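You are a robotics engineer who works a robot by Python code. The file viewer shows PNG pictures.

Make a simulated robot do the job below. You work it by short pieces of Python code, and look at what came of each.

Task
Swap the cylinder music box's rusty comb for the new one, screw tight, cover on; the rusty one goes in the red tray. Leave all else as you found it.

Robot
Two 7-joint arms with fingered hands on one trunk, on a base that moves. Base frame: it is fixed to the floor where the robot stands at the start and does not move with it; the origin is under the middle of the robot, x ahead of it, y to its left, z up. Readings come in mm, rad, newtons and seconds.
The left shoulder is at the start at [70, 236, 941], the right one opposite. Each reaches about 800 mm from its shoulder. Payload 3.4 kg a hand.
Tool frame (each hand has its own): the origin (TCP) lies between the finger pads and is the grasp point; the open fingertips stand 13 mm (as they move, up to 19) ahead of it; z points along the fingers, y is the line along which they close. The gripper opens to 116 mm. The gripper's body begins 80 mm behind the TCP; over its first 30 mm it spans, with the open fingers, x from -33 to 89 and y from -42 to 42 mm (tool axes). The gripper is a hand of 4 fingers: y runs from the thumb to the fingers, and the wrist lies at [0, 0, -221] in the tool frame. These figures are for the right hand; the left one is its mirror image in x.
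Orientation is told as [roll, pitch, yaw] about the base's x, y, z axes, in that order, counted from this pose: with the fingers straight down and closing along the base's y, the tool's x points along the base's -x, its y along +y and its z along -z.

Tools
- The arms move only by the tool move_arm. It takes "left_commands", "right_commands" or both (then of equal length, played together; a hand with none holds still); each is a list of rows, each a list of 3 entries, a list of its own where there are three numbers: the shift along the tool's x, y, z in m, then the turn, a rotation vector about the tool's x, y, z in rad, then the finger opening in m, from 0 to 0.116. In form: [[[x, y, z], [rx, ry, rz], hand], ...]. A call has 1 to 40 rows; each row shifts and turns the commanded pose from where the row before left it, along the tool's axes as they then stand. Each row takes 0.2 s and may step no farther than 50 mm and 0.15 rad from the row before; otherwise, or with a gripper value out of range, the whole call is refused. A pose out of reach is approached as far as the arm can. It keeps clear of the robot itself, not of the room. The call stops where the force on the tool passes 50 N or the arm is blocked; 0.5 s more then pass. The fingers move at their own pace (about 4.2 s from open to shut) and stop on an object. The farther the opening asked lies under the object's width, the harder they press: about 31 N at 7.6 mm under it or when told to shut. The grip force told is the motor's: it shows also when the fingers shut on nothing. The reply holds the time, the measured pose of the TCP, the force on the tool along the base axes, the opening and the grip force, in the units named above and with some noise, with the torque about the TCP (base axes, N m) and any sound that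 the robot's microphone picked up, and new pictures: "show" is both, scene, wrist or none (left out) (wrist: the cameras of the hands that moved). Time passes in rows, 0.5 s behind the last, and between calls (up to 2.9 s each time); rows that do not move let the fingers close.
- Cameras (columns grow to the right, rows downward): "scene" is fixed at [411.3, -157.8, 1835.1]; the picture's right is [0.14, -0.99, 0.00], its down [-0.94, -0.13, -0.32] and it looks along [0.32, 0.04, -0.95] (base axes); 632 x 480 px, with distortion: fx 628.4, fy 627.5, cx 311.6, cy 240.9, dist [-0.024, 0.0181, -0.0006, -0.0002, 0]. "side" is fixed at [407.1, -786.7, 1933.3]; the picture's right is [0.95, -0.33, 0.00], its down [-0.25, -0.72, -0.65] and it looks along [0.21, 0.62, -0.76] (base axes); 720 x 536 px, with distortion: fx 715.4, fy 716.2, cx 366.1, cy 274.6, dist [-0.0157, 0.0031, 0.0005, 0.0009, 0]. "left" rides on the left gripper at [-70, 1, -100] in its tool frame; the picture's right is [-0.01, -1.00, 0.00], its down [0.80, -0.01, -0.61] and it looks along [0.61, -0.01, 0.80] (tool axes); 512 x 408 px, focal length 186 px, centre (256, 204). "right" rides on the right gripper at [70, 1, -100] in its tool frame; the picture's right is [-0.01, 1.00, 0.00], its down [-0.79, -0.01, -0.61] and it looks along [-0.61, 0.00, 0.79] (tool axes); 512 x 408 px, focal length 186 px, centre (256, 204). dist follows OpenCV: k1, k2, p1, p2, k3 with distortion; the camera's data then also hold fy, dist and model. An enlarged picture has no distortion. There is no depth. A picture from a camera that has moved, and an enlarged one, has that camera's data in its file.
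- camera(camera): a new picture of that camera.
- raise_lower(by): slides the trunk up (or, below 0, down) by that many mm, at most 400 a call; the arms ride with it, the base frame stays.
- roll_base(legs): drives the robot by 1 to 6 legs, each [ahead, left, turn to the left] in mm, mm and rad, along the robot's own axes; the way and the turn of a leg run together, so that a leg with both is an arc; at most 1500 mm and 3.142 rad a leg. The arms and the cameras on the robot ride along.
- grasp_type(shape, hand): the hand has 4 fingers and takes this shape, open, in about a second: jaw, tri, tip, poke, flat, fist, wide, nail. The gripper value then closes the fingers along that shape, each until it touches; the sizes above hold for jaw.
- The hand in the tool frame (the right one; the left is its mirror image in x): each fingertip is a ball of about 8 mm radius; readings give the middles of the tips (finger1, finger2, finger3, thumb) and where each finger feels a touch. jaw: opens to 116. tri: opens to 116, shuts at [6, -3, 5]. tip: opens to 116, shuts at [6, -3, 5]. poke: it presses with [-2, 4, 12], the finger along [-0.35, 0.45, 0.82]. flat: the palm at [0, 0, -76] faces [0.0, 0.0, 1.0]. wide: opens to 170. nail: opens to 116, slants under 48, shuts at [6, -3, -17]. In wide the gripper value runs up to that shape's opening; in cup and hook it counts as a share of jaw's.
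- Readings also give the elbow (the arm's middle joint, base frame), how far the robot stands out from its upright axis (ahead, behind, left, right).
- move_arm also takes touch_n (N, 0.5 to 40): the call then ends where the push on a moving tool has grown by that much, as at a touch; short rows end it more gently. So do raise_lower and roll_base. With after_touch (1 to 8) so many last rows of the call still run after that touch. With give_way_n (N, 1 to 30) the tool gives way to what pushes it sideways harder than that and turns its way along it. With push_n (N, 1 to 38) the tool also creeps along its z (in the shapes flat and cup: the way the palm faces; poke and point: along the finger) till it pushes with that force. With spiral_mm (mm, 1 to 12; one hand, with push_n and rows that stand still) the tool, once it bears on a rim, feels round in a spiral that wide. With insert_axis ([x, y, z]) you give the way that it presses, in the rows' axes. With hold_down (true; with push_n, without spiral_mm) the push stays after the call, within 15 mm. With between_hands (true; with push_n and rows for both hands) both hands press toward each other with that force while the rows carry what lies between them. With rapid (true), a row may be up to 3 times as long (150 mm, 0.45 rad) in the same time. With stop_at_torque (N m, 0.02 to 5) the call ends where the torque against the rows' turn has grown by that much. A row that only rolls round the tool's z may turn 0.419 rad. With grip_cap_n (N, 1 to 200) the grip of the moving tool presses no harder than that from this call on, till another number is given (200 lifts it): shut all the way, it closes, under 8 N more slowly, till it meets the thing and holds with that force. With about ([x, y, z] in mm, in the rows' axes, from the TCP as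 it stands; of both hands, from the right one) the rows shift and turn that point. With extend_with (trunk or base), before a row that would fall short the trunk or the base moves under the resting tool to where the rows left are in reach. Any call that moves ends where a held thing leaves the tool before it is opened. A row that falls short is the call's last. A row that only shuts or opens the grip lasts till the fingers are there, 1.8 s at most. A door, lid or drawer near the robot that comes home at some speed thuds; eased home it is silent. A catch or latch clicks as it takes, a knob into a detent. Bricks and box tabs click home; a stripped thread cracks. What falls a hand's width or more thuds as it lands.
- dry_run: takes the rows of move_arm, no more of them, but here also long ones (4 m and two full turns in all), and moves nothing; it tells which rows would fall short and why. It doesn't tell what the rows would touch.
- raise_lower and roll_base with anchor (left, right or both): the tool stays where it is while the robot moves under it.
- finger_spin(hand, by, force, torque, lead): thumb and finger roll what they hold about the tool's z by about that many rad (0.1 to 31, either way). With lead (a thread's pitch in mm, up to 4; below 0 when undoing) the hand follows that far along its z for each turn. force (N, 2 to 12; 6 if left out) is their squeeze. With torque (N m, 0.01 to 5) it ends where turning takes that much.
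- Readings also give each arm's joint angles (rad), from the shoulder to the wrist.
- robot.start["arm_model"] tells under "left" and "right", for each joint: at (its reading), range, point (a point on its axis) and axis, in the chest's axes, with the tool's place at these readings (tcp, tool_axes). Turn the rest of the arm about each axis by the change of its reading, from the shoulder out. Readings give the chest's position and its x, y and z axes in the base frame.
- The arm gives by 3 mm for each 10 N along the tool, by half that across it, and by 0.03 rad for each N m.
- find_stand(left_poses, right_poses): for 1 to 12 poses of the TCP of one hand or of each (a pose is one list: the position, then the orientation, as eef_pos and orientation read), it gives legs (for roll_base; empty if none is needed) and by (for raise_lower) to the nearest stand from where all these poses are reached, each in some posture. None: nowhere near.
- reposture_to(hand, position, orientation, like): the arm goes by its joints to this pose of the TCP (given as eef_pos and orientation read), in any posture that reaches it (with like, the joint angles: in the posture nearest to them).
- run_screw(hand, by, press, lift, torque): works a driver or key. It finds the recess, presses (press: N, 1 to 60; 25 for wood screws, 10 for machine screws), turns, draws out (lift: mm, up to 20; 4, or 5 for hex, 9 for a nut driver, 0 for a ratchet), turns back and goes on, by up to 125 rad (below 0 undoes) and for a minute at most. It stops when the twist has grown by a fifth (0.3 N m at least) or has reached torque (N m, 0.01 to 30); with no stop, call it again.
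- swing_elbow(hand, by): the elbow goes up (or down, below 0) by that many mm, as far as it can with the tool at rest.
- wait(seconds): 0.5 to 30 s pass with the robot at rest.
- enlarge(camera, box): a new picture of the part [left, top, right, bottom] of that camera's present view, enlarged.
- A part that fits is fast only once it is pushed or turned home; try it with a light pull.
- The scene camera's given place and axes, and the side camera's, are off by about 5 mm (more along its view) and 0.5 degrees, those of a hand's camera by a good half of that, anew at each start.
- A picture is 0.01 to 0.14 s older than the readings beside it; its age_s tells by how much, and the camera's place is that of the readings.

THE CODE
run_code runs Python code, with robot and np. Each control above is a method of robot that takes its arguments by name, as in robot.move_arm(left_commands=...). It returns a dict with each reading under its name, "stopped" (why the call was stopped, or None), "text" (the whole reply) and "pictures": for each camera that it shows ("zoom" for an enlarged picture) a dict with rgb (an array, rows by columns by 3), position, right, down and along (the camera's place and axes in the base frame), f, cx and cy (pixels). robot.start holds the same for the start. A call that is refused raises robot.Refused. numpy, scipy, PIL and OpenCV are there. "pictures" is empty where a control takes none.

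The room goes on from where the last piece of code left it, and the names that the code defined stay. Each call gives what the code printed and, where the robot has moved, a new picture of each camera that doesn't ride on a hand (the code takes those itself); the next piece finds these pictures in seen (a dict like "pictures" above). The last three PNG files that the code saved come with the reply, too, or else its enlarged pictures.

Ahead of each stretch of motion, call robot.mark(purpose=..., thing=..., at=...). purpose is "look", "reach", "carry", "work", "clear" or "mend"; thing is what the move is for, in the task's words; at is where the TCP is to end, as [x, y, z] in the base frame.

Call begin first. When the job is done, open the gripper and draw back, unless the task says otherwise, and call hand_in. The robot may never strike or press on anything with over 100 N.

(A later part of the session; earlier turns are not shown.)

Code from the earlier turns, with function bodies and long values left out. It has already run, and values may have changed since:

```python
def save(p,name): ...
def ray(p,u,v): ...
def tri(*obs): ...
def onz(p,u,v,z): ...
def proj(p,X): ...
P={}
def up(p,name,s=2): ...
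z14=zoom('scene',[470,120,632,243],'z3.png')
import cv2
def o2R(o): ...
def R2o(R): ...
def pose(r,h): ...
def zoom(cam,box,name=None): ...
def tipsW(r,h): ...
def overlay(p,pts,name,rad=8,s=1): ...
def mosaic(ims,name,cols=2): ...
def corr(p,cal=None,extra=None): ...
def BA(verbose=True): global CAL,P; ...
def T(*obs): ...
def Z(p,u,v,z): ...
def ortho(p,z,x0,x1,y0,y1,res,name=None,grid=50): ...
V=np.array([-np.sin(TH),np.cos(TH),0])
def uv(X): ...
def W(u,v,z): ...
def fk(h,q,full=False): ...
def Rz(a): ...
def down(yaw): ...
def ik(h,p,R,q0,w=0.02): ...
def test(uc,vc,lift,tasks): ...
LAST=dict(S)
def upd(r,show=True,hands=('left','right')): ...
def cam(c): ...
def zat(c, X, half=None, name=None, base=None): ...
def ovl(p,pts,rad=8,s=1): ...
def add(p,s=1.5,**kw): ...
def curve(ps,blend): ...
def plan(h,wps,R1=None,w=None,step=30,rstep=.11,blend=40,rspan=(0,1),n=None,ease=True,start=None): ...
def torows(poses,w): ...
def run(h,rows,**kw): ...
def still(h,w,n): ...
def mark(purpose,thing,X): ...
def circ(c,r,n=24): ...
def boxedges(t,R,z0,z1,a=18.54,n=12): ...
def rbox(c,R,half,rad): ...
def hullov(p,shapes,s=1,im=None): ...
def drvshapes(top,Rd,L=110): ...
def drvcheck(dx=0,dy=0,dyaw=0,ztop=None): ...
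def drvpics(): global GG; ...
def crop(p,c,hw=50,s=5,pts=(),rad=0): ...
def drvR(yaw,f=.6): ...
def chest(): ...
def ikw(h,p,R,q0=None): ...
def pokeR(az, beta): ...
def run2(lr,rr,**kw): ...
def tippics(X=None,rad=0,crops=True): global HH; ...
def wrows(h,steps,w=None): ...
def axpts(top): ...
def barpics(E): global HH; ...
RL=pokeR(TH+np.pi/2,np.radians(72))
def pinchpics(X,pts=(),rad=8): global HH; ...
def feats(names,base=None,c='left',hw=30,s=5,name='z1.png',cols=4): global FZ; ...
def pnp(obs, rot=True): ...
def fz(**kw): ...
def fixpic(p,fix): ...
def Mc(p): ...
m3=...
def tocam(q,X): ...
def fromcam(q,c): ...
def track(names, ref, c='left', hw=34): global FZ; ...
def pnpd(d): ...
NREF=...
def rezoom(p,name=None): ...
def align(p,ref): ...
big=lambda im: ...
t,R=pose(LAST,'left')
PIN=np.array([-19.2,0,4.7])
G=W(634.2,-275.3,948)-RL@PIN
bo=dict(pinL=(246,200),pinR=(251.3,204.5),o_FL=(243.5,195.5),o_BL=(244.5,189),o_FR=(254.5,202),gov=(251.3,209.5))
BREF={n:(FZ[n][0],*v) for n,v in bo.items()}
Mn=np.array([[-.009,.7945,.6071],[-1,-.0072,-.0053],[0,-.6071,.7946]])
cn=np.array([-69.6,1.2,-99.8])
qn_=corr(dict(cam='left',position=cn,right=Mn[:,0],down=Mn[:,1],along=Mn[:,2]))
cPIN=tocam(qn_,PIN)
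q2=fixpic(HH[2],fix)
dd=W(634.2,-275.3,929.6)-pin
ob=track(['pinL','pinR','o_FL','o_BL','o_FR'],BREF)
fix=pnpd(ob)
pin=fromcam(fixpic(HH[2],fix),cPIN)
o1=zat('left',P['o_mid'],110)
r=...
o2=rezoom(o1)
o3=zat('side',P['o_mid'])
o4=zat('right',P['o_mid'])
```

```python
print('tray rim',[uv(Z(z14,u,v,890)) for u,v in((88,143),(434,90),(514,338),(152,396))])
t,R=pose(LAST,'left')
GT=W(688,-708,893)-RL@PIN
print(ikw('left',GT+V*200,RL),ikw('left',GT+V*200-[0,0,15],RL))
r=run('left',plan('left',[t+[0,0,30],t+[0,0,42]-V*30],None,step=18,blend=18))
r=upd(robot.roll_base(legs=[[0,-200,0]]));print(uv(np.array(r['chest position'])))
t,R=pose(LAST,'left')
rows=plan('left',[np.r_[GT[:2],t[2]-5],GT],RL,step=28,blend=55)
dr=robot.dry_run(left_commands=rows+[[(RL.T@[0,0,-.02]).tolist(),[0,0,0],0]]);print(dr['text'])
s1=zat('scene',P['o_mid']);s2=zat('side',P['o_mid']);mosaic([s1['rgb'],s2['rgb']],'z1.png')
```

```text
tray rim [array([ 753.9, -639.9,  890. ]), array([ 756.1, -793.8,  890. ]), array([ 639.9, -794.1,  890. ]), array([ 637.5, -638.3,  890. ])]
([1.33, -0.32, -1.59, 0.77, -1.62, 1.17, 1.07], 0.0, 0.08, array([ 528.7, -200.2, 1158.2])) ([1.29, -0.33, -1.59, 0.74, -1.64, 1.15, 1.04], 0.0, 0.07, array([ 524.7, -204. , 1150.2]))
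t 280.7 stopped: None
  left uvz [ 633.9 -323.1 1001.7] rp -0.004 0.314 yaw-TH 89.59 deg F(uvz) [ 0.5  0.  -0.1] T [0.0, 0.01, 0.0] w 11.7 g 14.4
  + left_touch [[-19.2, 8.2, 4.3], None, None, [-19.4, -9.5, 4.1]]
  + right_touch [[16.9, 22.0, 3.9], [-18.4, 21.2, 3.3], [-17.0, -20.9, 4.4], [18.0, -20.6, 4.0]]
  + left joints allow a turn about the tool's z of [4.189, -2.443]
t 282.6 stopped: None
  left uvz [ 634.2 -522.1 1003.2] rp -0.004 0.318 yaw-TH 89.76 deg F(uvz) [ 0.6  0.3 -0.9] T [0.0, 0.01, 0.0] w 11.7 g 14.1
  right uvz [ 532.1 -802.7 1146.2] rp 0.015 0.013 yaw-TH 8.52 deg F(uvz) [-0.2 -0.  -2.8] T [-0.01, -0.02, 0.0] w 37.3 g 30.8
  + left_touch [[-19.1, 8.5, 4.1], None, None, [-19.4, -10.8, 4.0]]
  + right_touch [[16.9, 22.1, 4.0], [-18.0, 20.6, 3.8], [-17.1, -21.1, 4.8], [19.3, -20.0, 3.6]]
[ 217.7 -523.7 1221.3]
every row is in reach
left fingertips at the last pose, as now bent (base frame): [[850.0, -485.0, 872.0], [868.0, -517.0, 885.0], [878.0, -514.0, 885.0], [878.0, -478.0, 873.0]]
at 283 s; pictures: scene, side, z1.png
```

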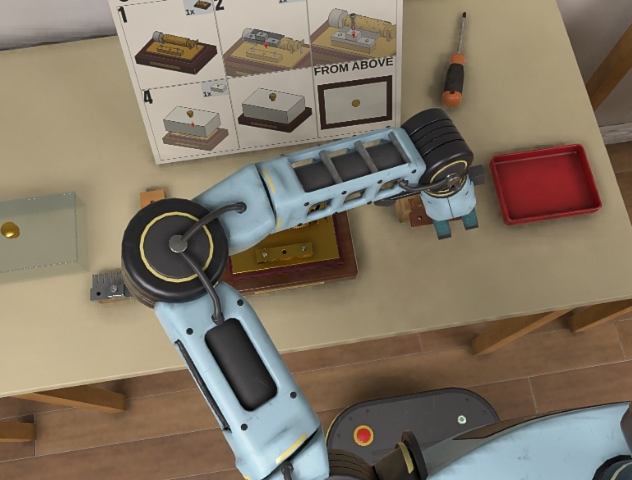

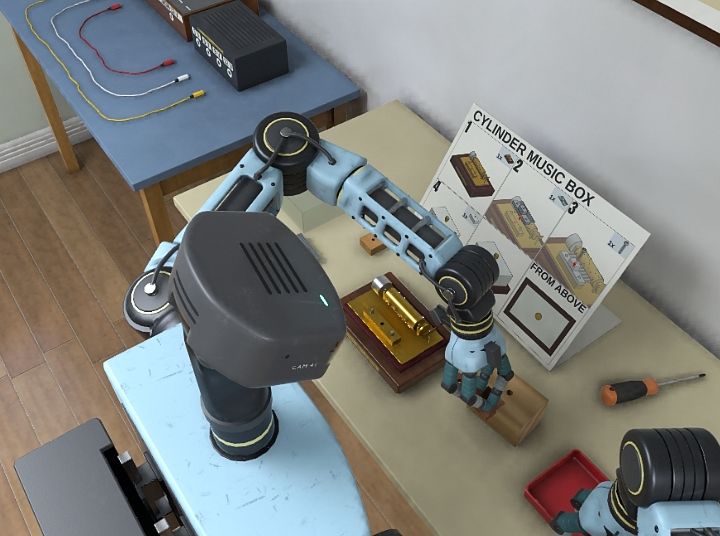

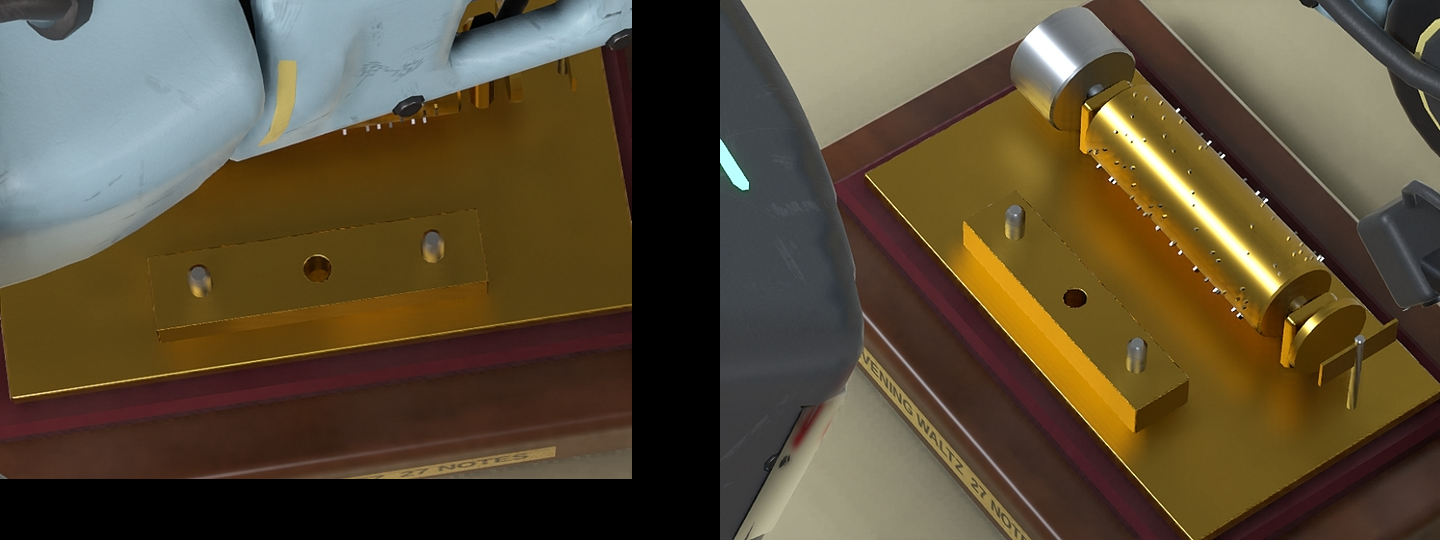

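```python
r=run('left',rows)
if not r['stopped']:
    r=run('left',wrows('left',[[0,0,-2]]*10),touch_n=2.5)
t,R=pose(LAST,'left');print(uv(t+R@PIN))
s3=zat('scene',t+R@PIN,80);s4=cam('left');mosaic([s3['rgb'],s4['rgb']],'z1.png')
```

```text
t 286.6 stopped: None
  left uvz [ 687.2 -725.5  901.5] rp -0.006 0.316 yaw-TH 89.59 deg F(uvz) [-0.1 -0.5 -0.6] T [-0.01, -0.02, 0.0] w 11.7 g 13.8
  + left_touch [[-19.2, 8.2, 3.9], None, None, [-18.7, -10.3, 4.3]]
  + right_touch [[16.8, 22.0, 4.5], [-17.6, 20.9, 4.3], [-17.0, -21.0, 3.4], [18.9, -20.3, 4.6]]
  + left joints allow a turn about the tool's z of [4.014, -1.92]
t 288.9 stopped: stopped in row 9 (left hand): the force on the tool changed by as much as was asked; the commanded pose now lies on the row's line, as far along as the tool got
  left uvz [ 687.3 -725.7  889.4] rp -0.005 0.311 yaw-TH 89.65 deg F(uvz) [ 0.4 -0.7  0.4] T [0.0, -0.01, -0.01] w 11.9 g 14.0
  + left_touch [[-19.2, 7.8, 4.2], None, None, [-18.9, -10.7, 3.9]]
  + right_touch [[17.5, 21.4, 3.8], [-18.8, 20.8, 3.6], [-17.9, -20.9, 4.5], [18.3, -19.6, 4.4]]
  + left joints allow a turn about the tool's z of [4.014, -1.92]
  + stopped in row 9 (left hand) the force on the tool changed by as much as was asked; the commanded pose now lies on the row's line, as far along as the tool got
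[ 687.5 -708.8  879.1]
at 289 s; pictures: scene, side, z1.png
```

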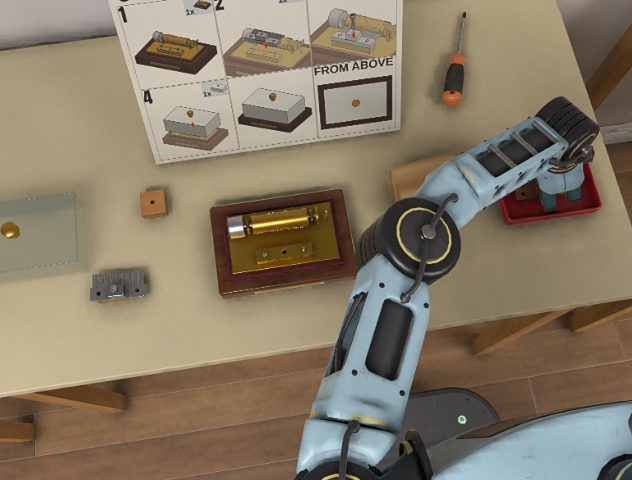

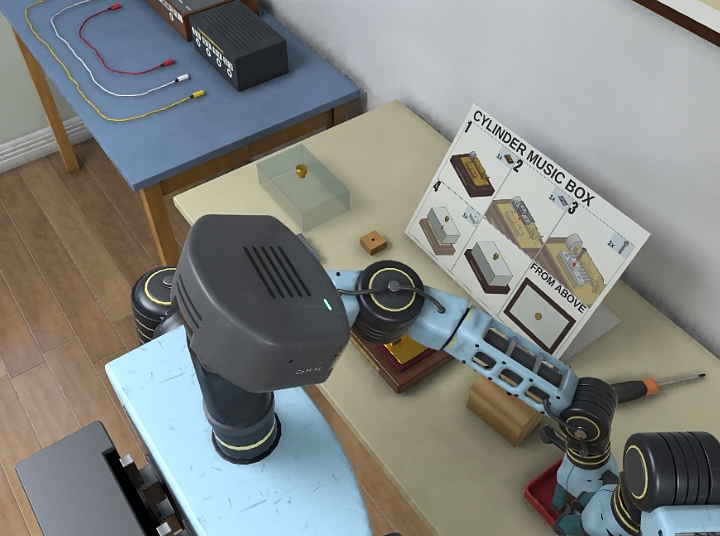

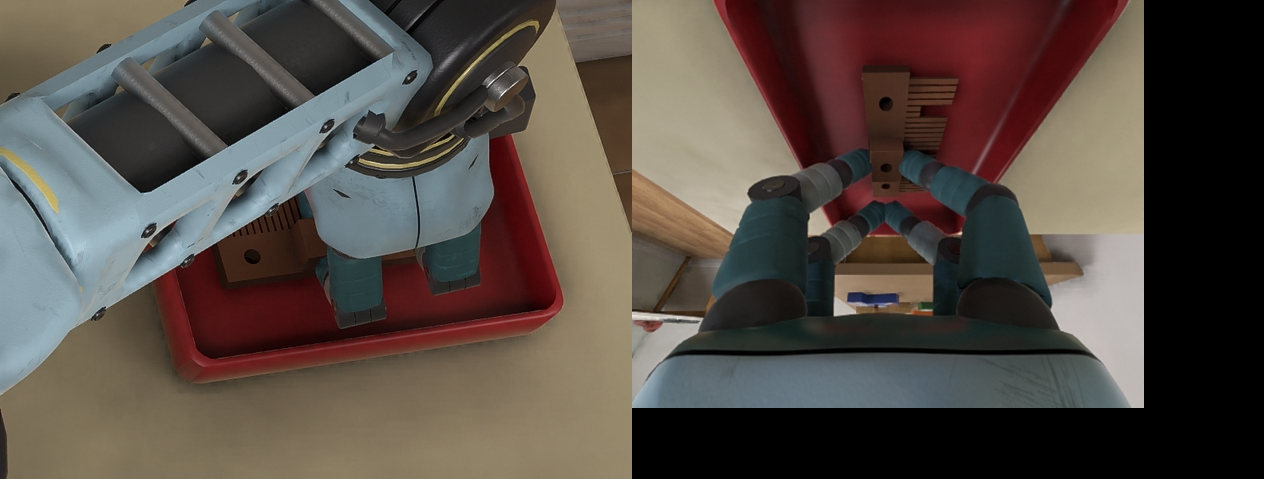

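```python
t,R=pose(LAST,'left')
mark('clear','rusty comb',t+[0,0,100])
r=run('left',still('left',0.03,2))
a=np.arctan2(*(uv(P['n_L']-P['n_R'])[:2]));print('comb yaw',-np.degrees(a))
RN=Rz(-a)@RL
G=P['n_mid']+[0,0,15]-RN@PIN
mark('reach','new comb',G-[0,0,19])
r=run('left',plan('left',[t+[0,0,115],np.r_[(G-V*235)[:2],1000]],RN,step=38,blend=60))
r=upd(robot.roll_base(legs=[[0,200,0]]));print(uv(np.array(r['chest position'])))
r=run('left',plan('left',[G+[0,0,50],G],RN,step=22,blend=30));print(r['left_fingertips'])
pinchpics(P['n_mid'])
ob=track(['n_L','n_FL','n_toothL','n_bossFL'],NREF);fix=pnpd(ob)
```

```text
t 290.1 stopped: None
  left uvz [ 687.5 -726.   889.4] rp -0.004 0.315 yaw-TH 89.65 deg F(uvz) [ 0.8 -0.9  0. ] T [-0.04, -0.03, 0.0] w 35.7 g 0.1
  + left_mean force [-0.21, 0.15, 0.47]
  + right_mean force [-0.01, -0.19, -3.08]
  + right_touch [[17.1, 22.5, 4.0], [-18.3, 21.5, 3.5], [-17.3, -20.6, 5.3], [19.0, -20.1, 4.3]]
  + left joints allow a turn about the tool's z of [4.014, -1.92]
comb yaw -2.921752449452001
t 295.3 stopped: None
  left uvz [ 615.9 -262.8 1000.4] rp 0.001 0.314 yaw-TH 87.13 deg F(uvz) [ 0.1  0.1 -0.4] T [-0.01, -0.04, -0.01] w 30.3 g 0.1
  + right_touch [[17.8, 22.0, 4.1], [-17.9, 21.1, 4.2], [-17.4, -21.2, 5.1], [19.3, -20.1, 4.9]]
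  + left joints allow a turn about the tool's z of [3.491, -2.443]
t 297.7 stopped: None
  left uvz [ 616.7  -63.  1000. ] rp 0.004 0.310 yaw-TH 87.13 deg F(uvz) [ 1.4  0.4 -0.3] T [-0.01, 0.03, -0.02] w 30.3 g 0.1
  right uvz [ 530.8 -603.9 1145.5] rp 0.018 0.013 yaw-TH 8.52 deg F(uvz) [-0.2 -0.  -3.4] T [-0.05, -0.03, -0.01] w 37.3 g 31.1
  + right_touch [[17.3, 21.7, 4.3], [-17.6, 20.9, 3.8], [-17.1, -20.2, 4.6], [19.3, -19.7, 3.3]]
[ 217.1 -324.2 1221.1]
t 299.4 stopped: None
  left uvz [618.9 -24.1 916.2] rp -0.002 0.314 yaw-TH 87.07 deg F(uvz) [-0.  -0.7  0.3] T [0.0, 0.02, -0.01] w 30.3 g 0.1
  + right_touch [[17.2, 21.5, 4.1], [-18.4, 21.3, 4.5], [-16.9, -21.1, 5.1], [19.6, -19.8, 4.1]]
  + left joints allow a turn about the tool's z of [3.316, -2.618]
[[-19.2, 22.6, 3.5], [19.9, 23.4, 5.5], [19.4, -23.1, 3.5], [-19.3, -23.1, 3.7]]
pinch-target uvz [-0.   2.5 16.8]
pnp shift uvz [ 0.7 -1.3 -0.6] rot mrad [-0.1  0.3  0.3] res [-0.9  0.6  0.4 -0.8 -0.4 -0.2  1.1  0.6]
at 299 s; pictures: scene, side, z1.png, z2.png
```

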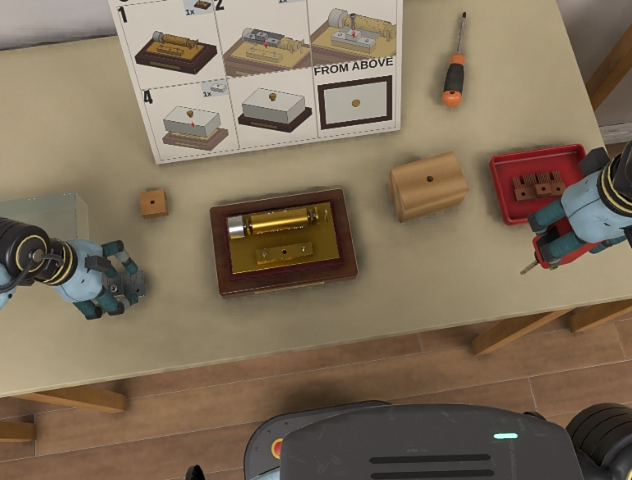

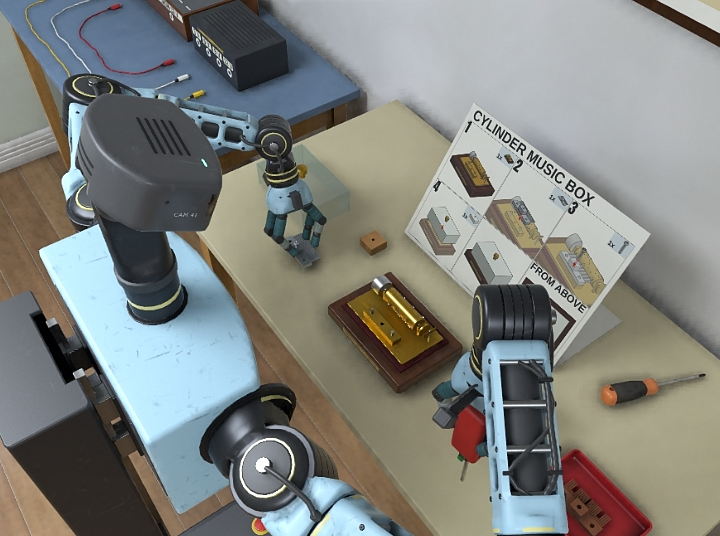

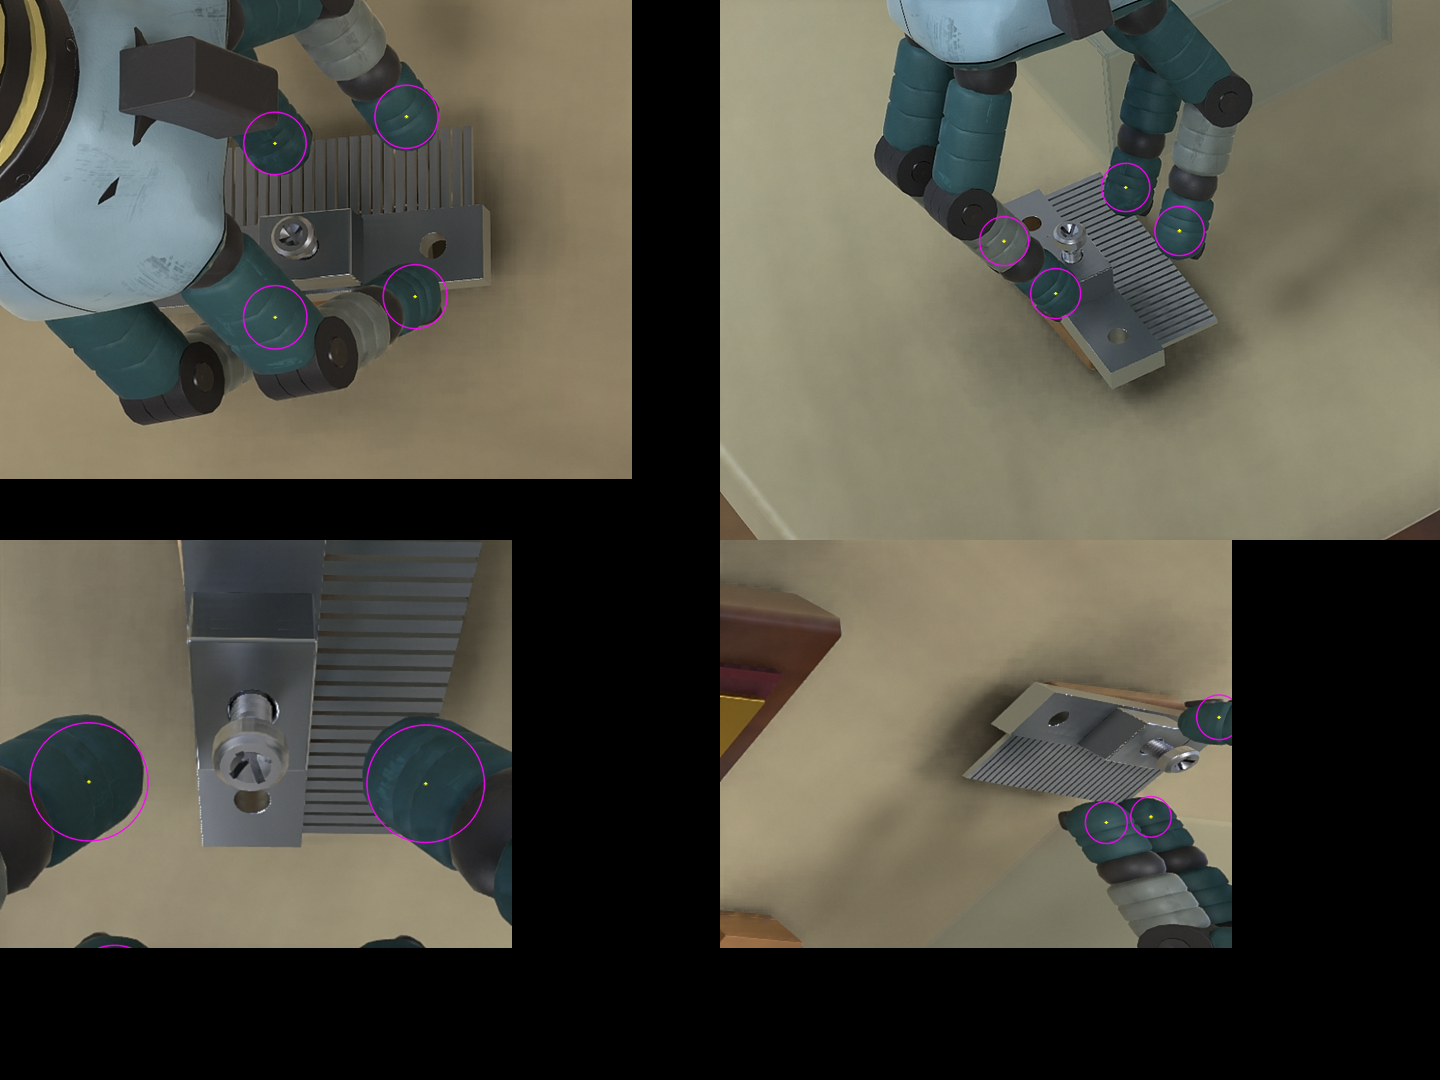

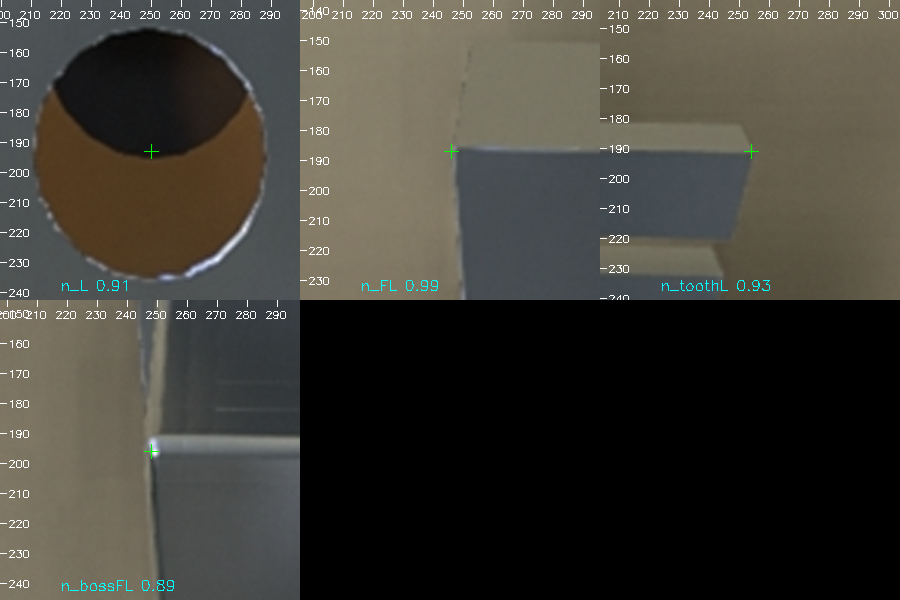

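```python
NREF2={n:v for n,v in ob.items()};NREF2['n_L']=(ob['n_L'][0],249.7,194);NREF2['n_FL']=(ob['n_FL'][0],246.7,185.7);NREF2['n_bossFL']=(ob['n_bossFL'][0],249,194.5)
pin=fromcam(fixpic(HH[2],fix),cPIN);dd=P['n_mid']-[0,0,4.4]-pin;print(uv(dd))
r=run('left',wrows('left',[dd*[.5,.5,.18],dd*[.4,.4,.25],dd*[0,0,.25],dd*[0,0,.2],dd*[0,0,.12]],w=0.027),touch_n=4)
ob=track(['n_L','n_FL','n_toothL','n_bossFL'],NREF2);fix=pnpd(ob)
pinchpics(P['n_mid'],rad=0);pin=fromcam(fixpic(HH[2],fix),cPIN);print(uv(pin-P['n_mid']))
```

```text
[ -0.9  -1.2 -19.6]
t 300.8 stopped: None
  left uvz [618.9 -27.4 895.4] rp 0.000 0.314 yaw-TH 87.18 deg F(uvz) [-0.  -0.5  0.8] T [0.03, -0.02, -0.01] w 26.7 g 0.1
  + left_touch [None, None, None, [-24.2, -23.3, 14.8]]
  + right_touch [[16.7, 22.0, 4.5], [-18.2, 21.1, 4.4], [-16.6, -21.0, 4.5], [18.3, -19.7, 4.8]]
  + left joints allow a turn about the tool's z of [3.316, -2.618]
pnp shift uvz [ 0.  -2.  -1.2] rot mrad [-0.1 -0.1 -0.5] res [-1.1  0.8  1.  -0.7]
pinch-target uvz [-0.1 -0.9 -4. ]
[-0.4 -1.3 -3.9]
at 301 s; pictures: scene, side, z2.png, z1.png
```

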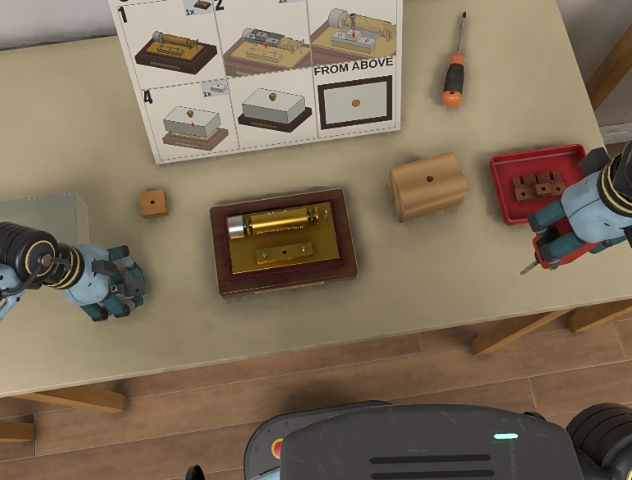

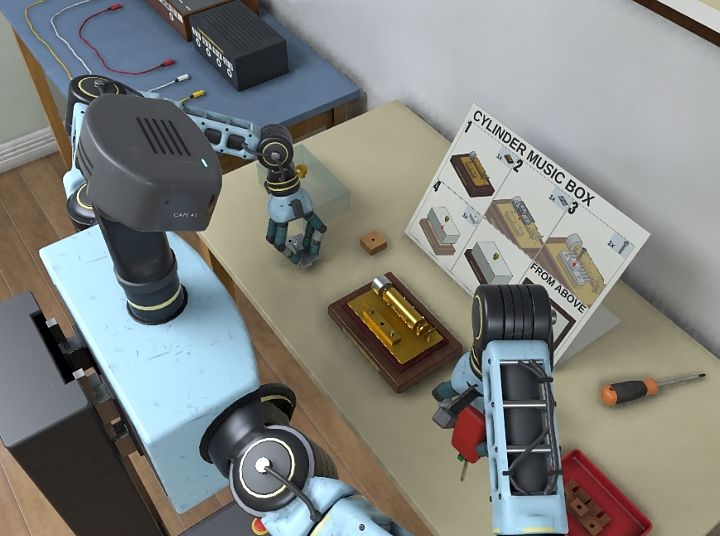

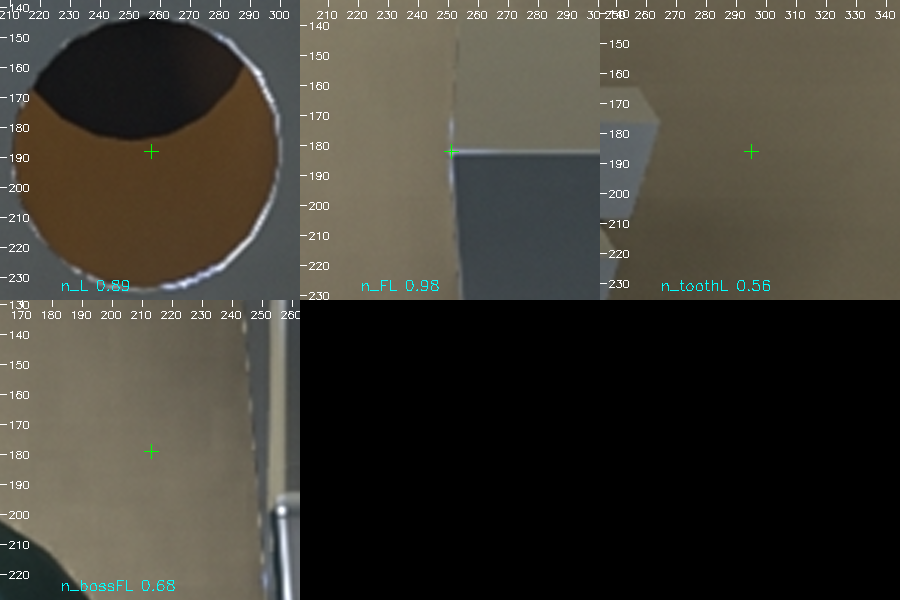

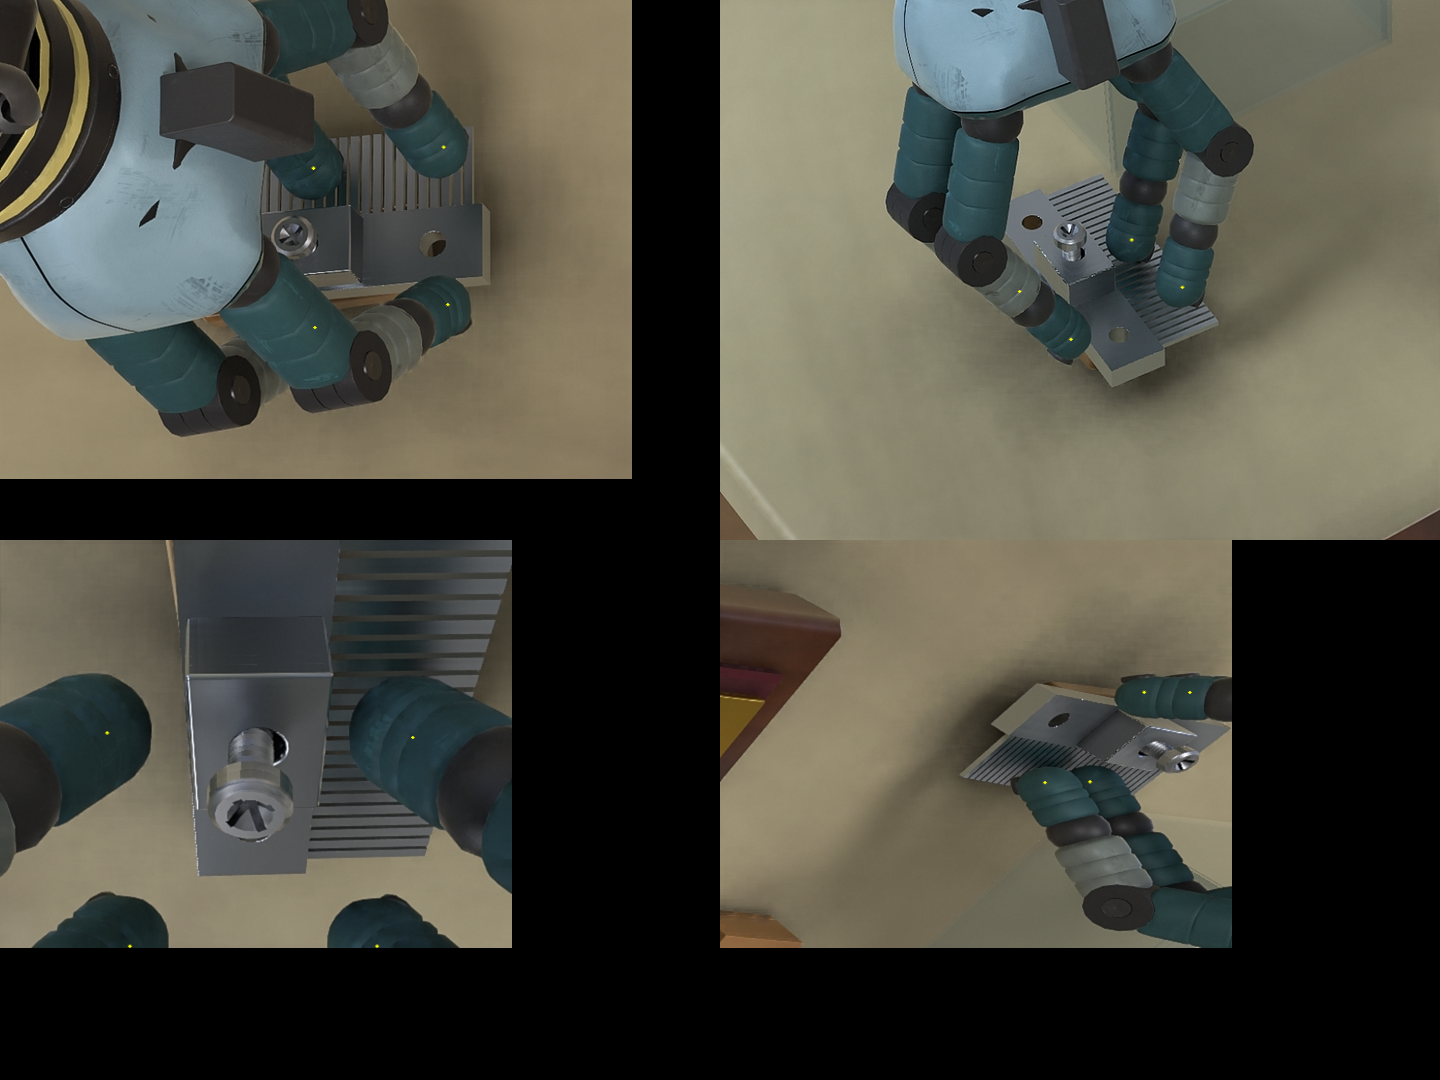

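```python
r=run('left',wrows('left',[W(.2,.7,1.1)],w=0.027))
if r.get('left_touch') is None or not any(r['left_touch']):
    r=run('left',still('left',0,4),grip_cap_n=14);print(r['left_fingertips'])
o5=rezoom(o1);pinchpics(P['n_mid'],rad=0)
mosaic([cv2.resize(a,None,fx=1.5,fy=1.5) for a in(o1['rgb'],align(o5,o1))],'z2.png')
```

```text
t 301.4 stopped: None
  left uvz [619.1 -27.5 895.8] rp -0.002 0.314 yaw-TH 87.18 deg F(uvz) [-0.2 -0.8 -0.3] T [0.01, -0.02, 0.05] w 26.7 g 0.0
  + left_touch [None, None, None, [-24.0, -23.1, 13.9]]
  + right_touch [[17.0, 21.7, 3.6], [-18.3, 20.4, 3.6], [-16.1, -21.2, 5.6], [19.3, -19.9, 4.7]]
  + left joints allow a turn about the tool's z of [3.316, -2.618]
pinch-target uvz [ 0.1 -1.  -3.6]
at 301 s; pictures: scene, side, z1.png, z2.png
```

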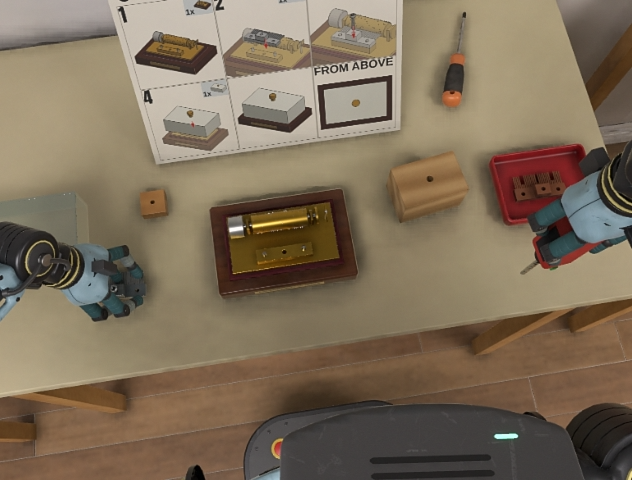

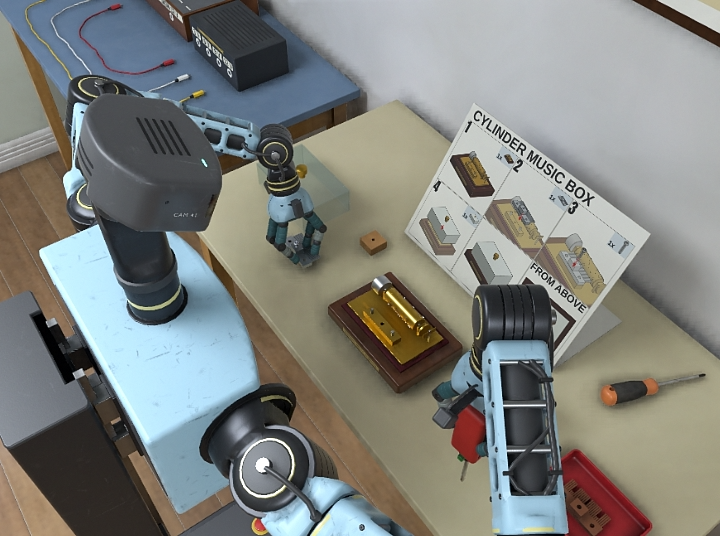

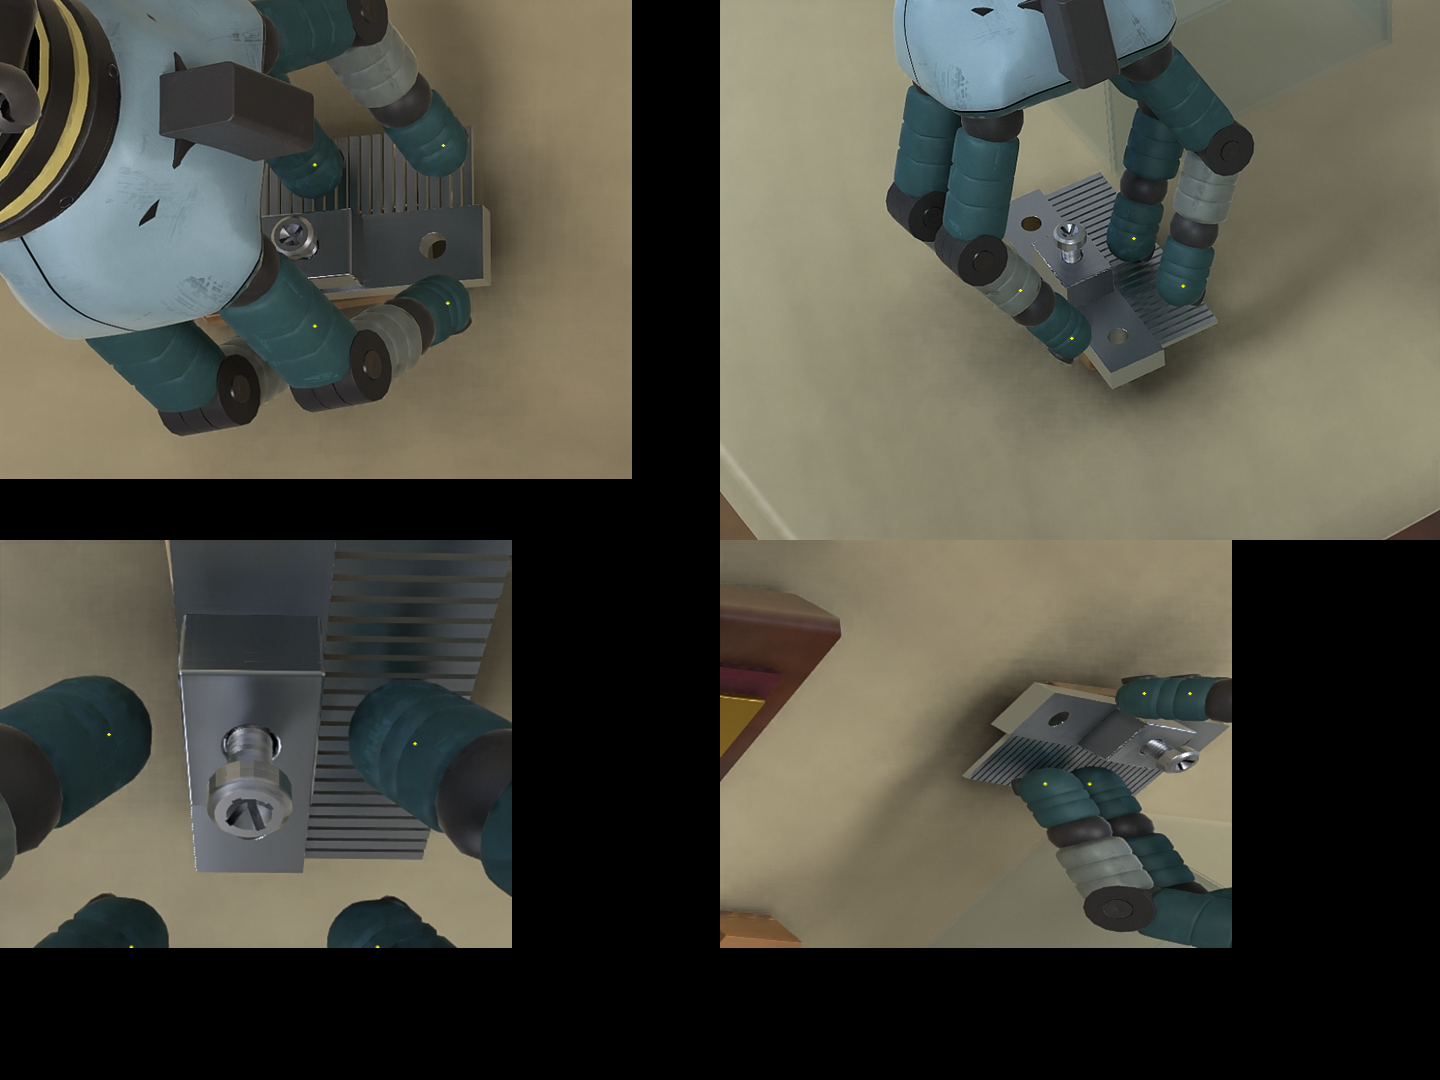

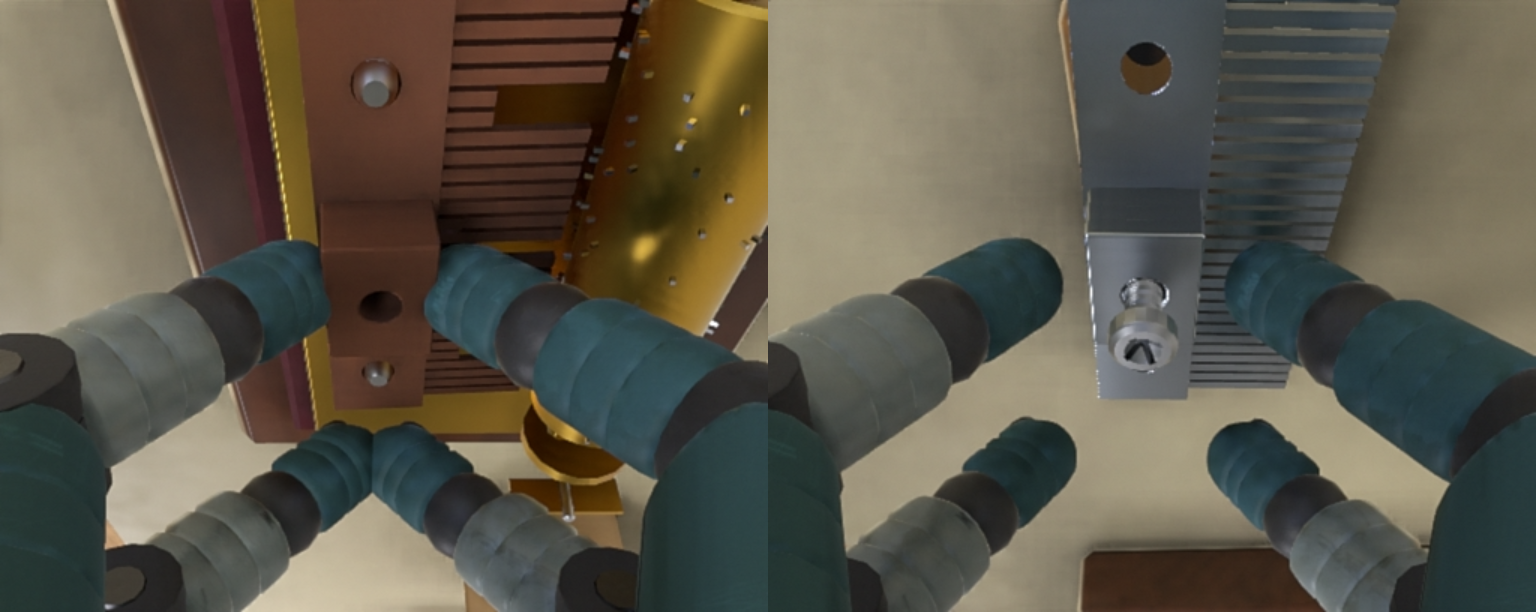

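```python
r=run('left',wrows('left',[W(0,1.3,.4)],w=0.027)+still('left',0,4),grip_cap_n=14);print(r['left_fingertips'])
o5=rezoom(o1)
mark('carry','new comb',W(634.2,-275.3,930)-RL@PIN)
if r['left_grasp_force']>8 and r['left_gripper_width']>9:
    r=run('left',wrows('left',[[0,0,d] for d in(1.5,3,5,7,7,5)]));print(r['left_fingertips'])
o6=rezoom(o1);t,R=pose(LAST,'left');pinchpics(t+R@PIN,rad=0)
mosaic([align(o,o1) for o in(o1,o5,o6)],'z2.png',3)
```

```text
t 303.7 stopped: None
  left uvz [618.2 -25.1 896.1] rp -0.002 0.314 yaw-TH 87.18 deg F(uvz) [ 0.2  0.9 -0.4] T [-0.01, 0.0, 0.01] w 10.2 g 6.0
  + left_mean force [0.22, -0.01, 0.34]
  + left_touch [[-19.3, 8.1, 5.1], None, None, [-18.9, -9.8, 5.6]]
  + right_mean force [0.1, 0.2, -3.27]
  + right_touch [[16.6, 21.8, 4.0], [-18.0, 20.8, 3.9], [-16.7, -21.3, 6.0], [19.7, -19.9, 3.6]]
  + left joints allow a turn about the tool's z of [3.316, -2.618]
[[-18.9, 13.5, 3.0], [18.9, 4.7, 3.5], [18.9, -6.9, 3.8], [-18.8, -15.0, 3.9]]
pinch-target uvz [0. 0. 0.]
at 304 s; pictures: scene, side, z1.png, z2.png
```

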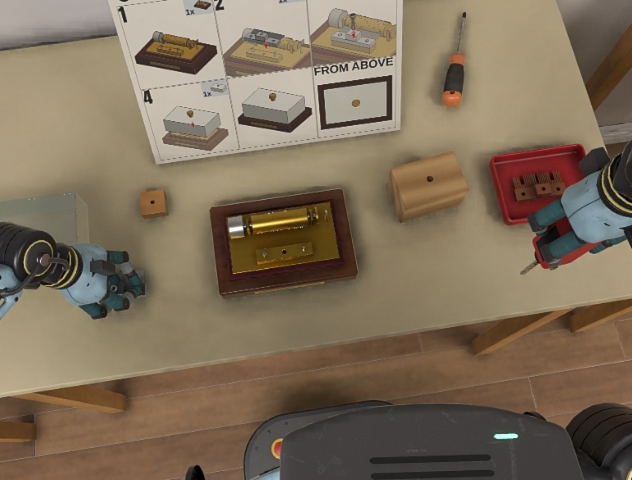

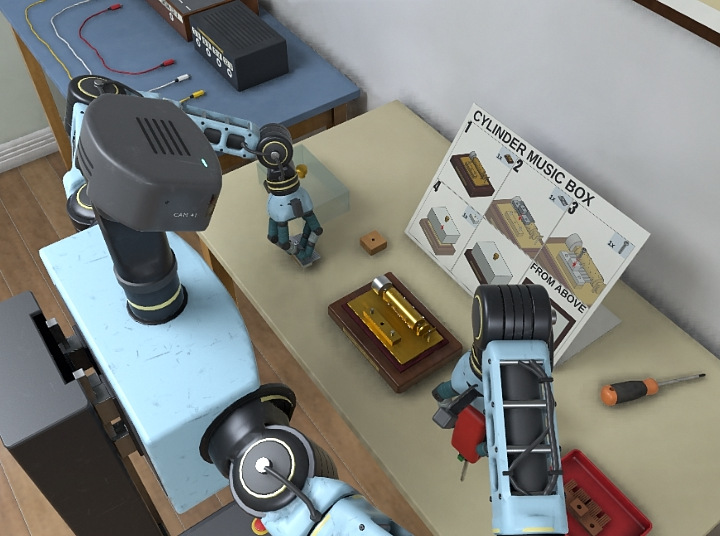

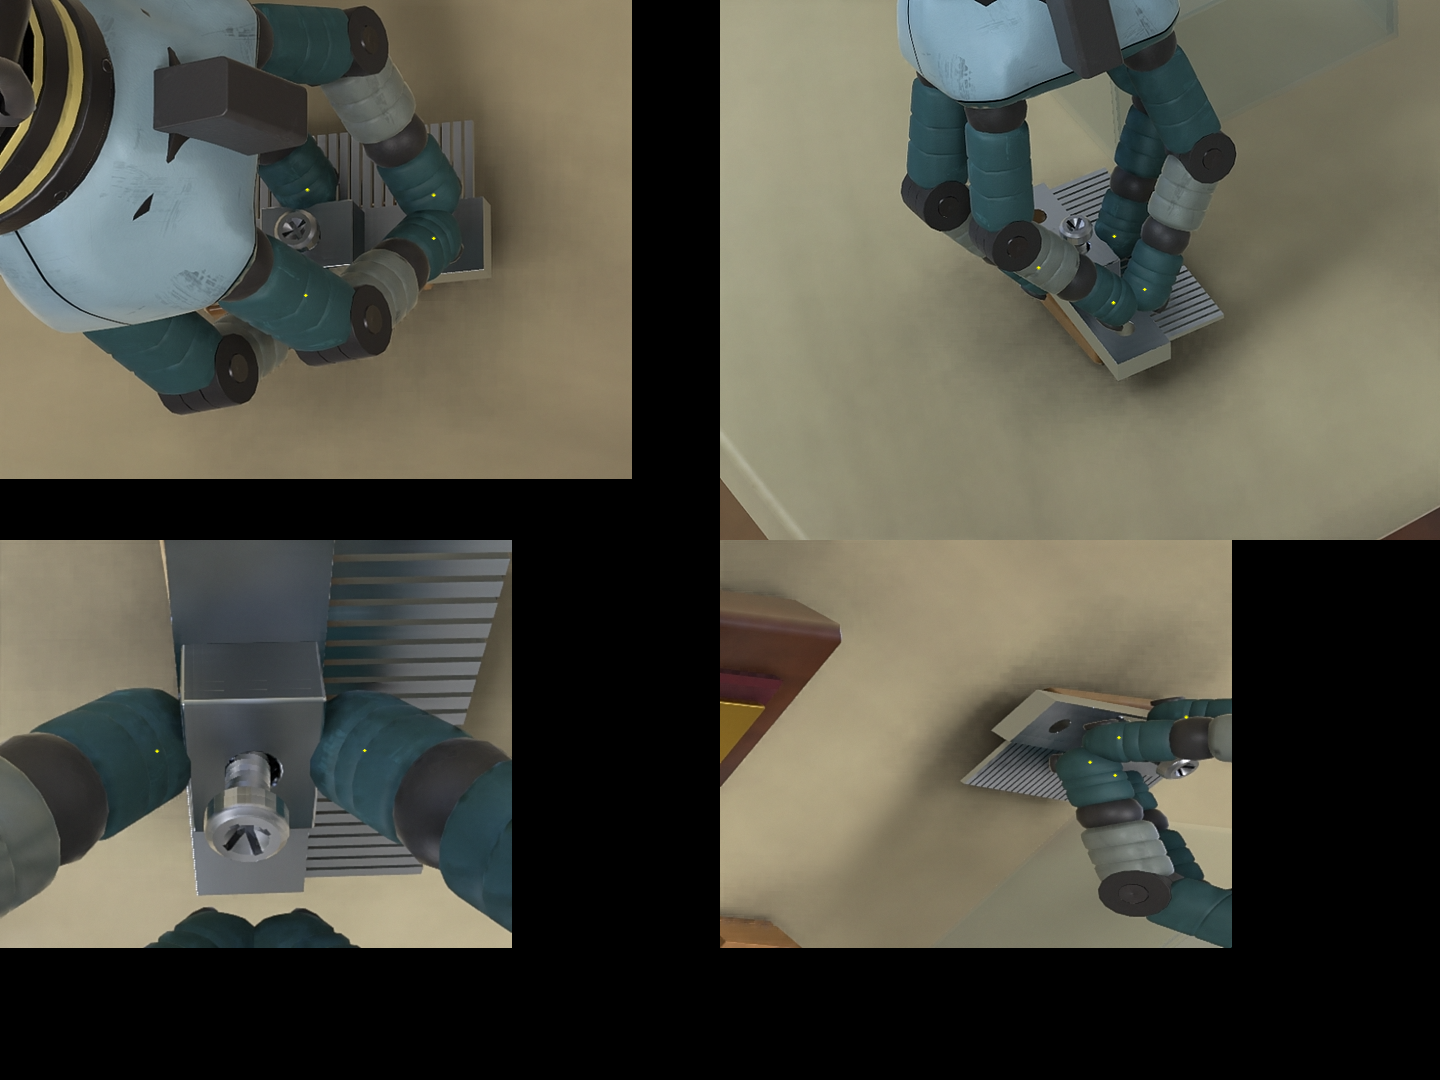

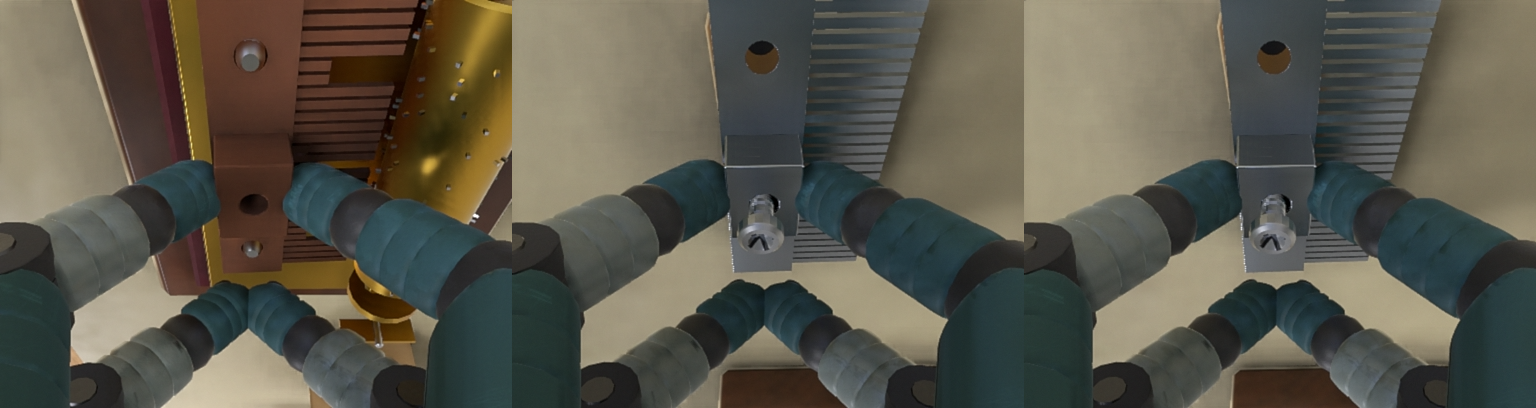

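```python
r=run('left',still('left',0,3),grip_cap_n=16);print(r['left_fingertips'])
o5=rezoom(o1)
if r['left_grasp_force']>10 and r['left_gripper_width']>8:
    r=run('left',wrows('left',[[0,0,d] for d in(1.5,3,5,7,7,5)]));print(r['left_fingertips'])
o6=rezoom(o1);t,R=pose(LAST,'left');pinchpics(t+R@PIN,rad=0)
mosaic([align(o,o1) for o in(o1,o5,o6)],'z2.png',3)
```

```text
t 304.4 stopped: None
  left uvz [618.3 -25.2 896.2] rp -0.002 0.314 yaw-TH 87.18 deg F(uvz) [-0.5 -0.4 -1. ] T [-0.01, -0.02, -0.04] w 9.3 g 7.6
  + left_mean force [-0.03, 0.28, 0.32]
  + left_touch [[-19.7, 8.0, 4.1], None, None, [-18.5, -10.1, 4.8]]
  + right_mean force [-0.03, -0.16, -2.86]
  + right_touch [[17.6, 21.8, 4.0], [-17.0, 21.0, 4.3], [-17.5, -20.9, 4.6], [19.7, -20.3, 3.0]]
  + left joints allow a turn about the tool's z of [3.316, -2.618]
[[-18.9, 13.5, 3.0], [18.9, 4.7, 3.5], [18.9, -6.9, 3.8], [-18.8, -15.0, 3.9]]
pinch-target uvz [0. 0. 0.]
at 304 s; pictures: scene, side, z1.png, z2.png
```

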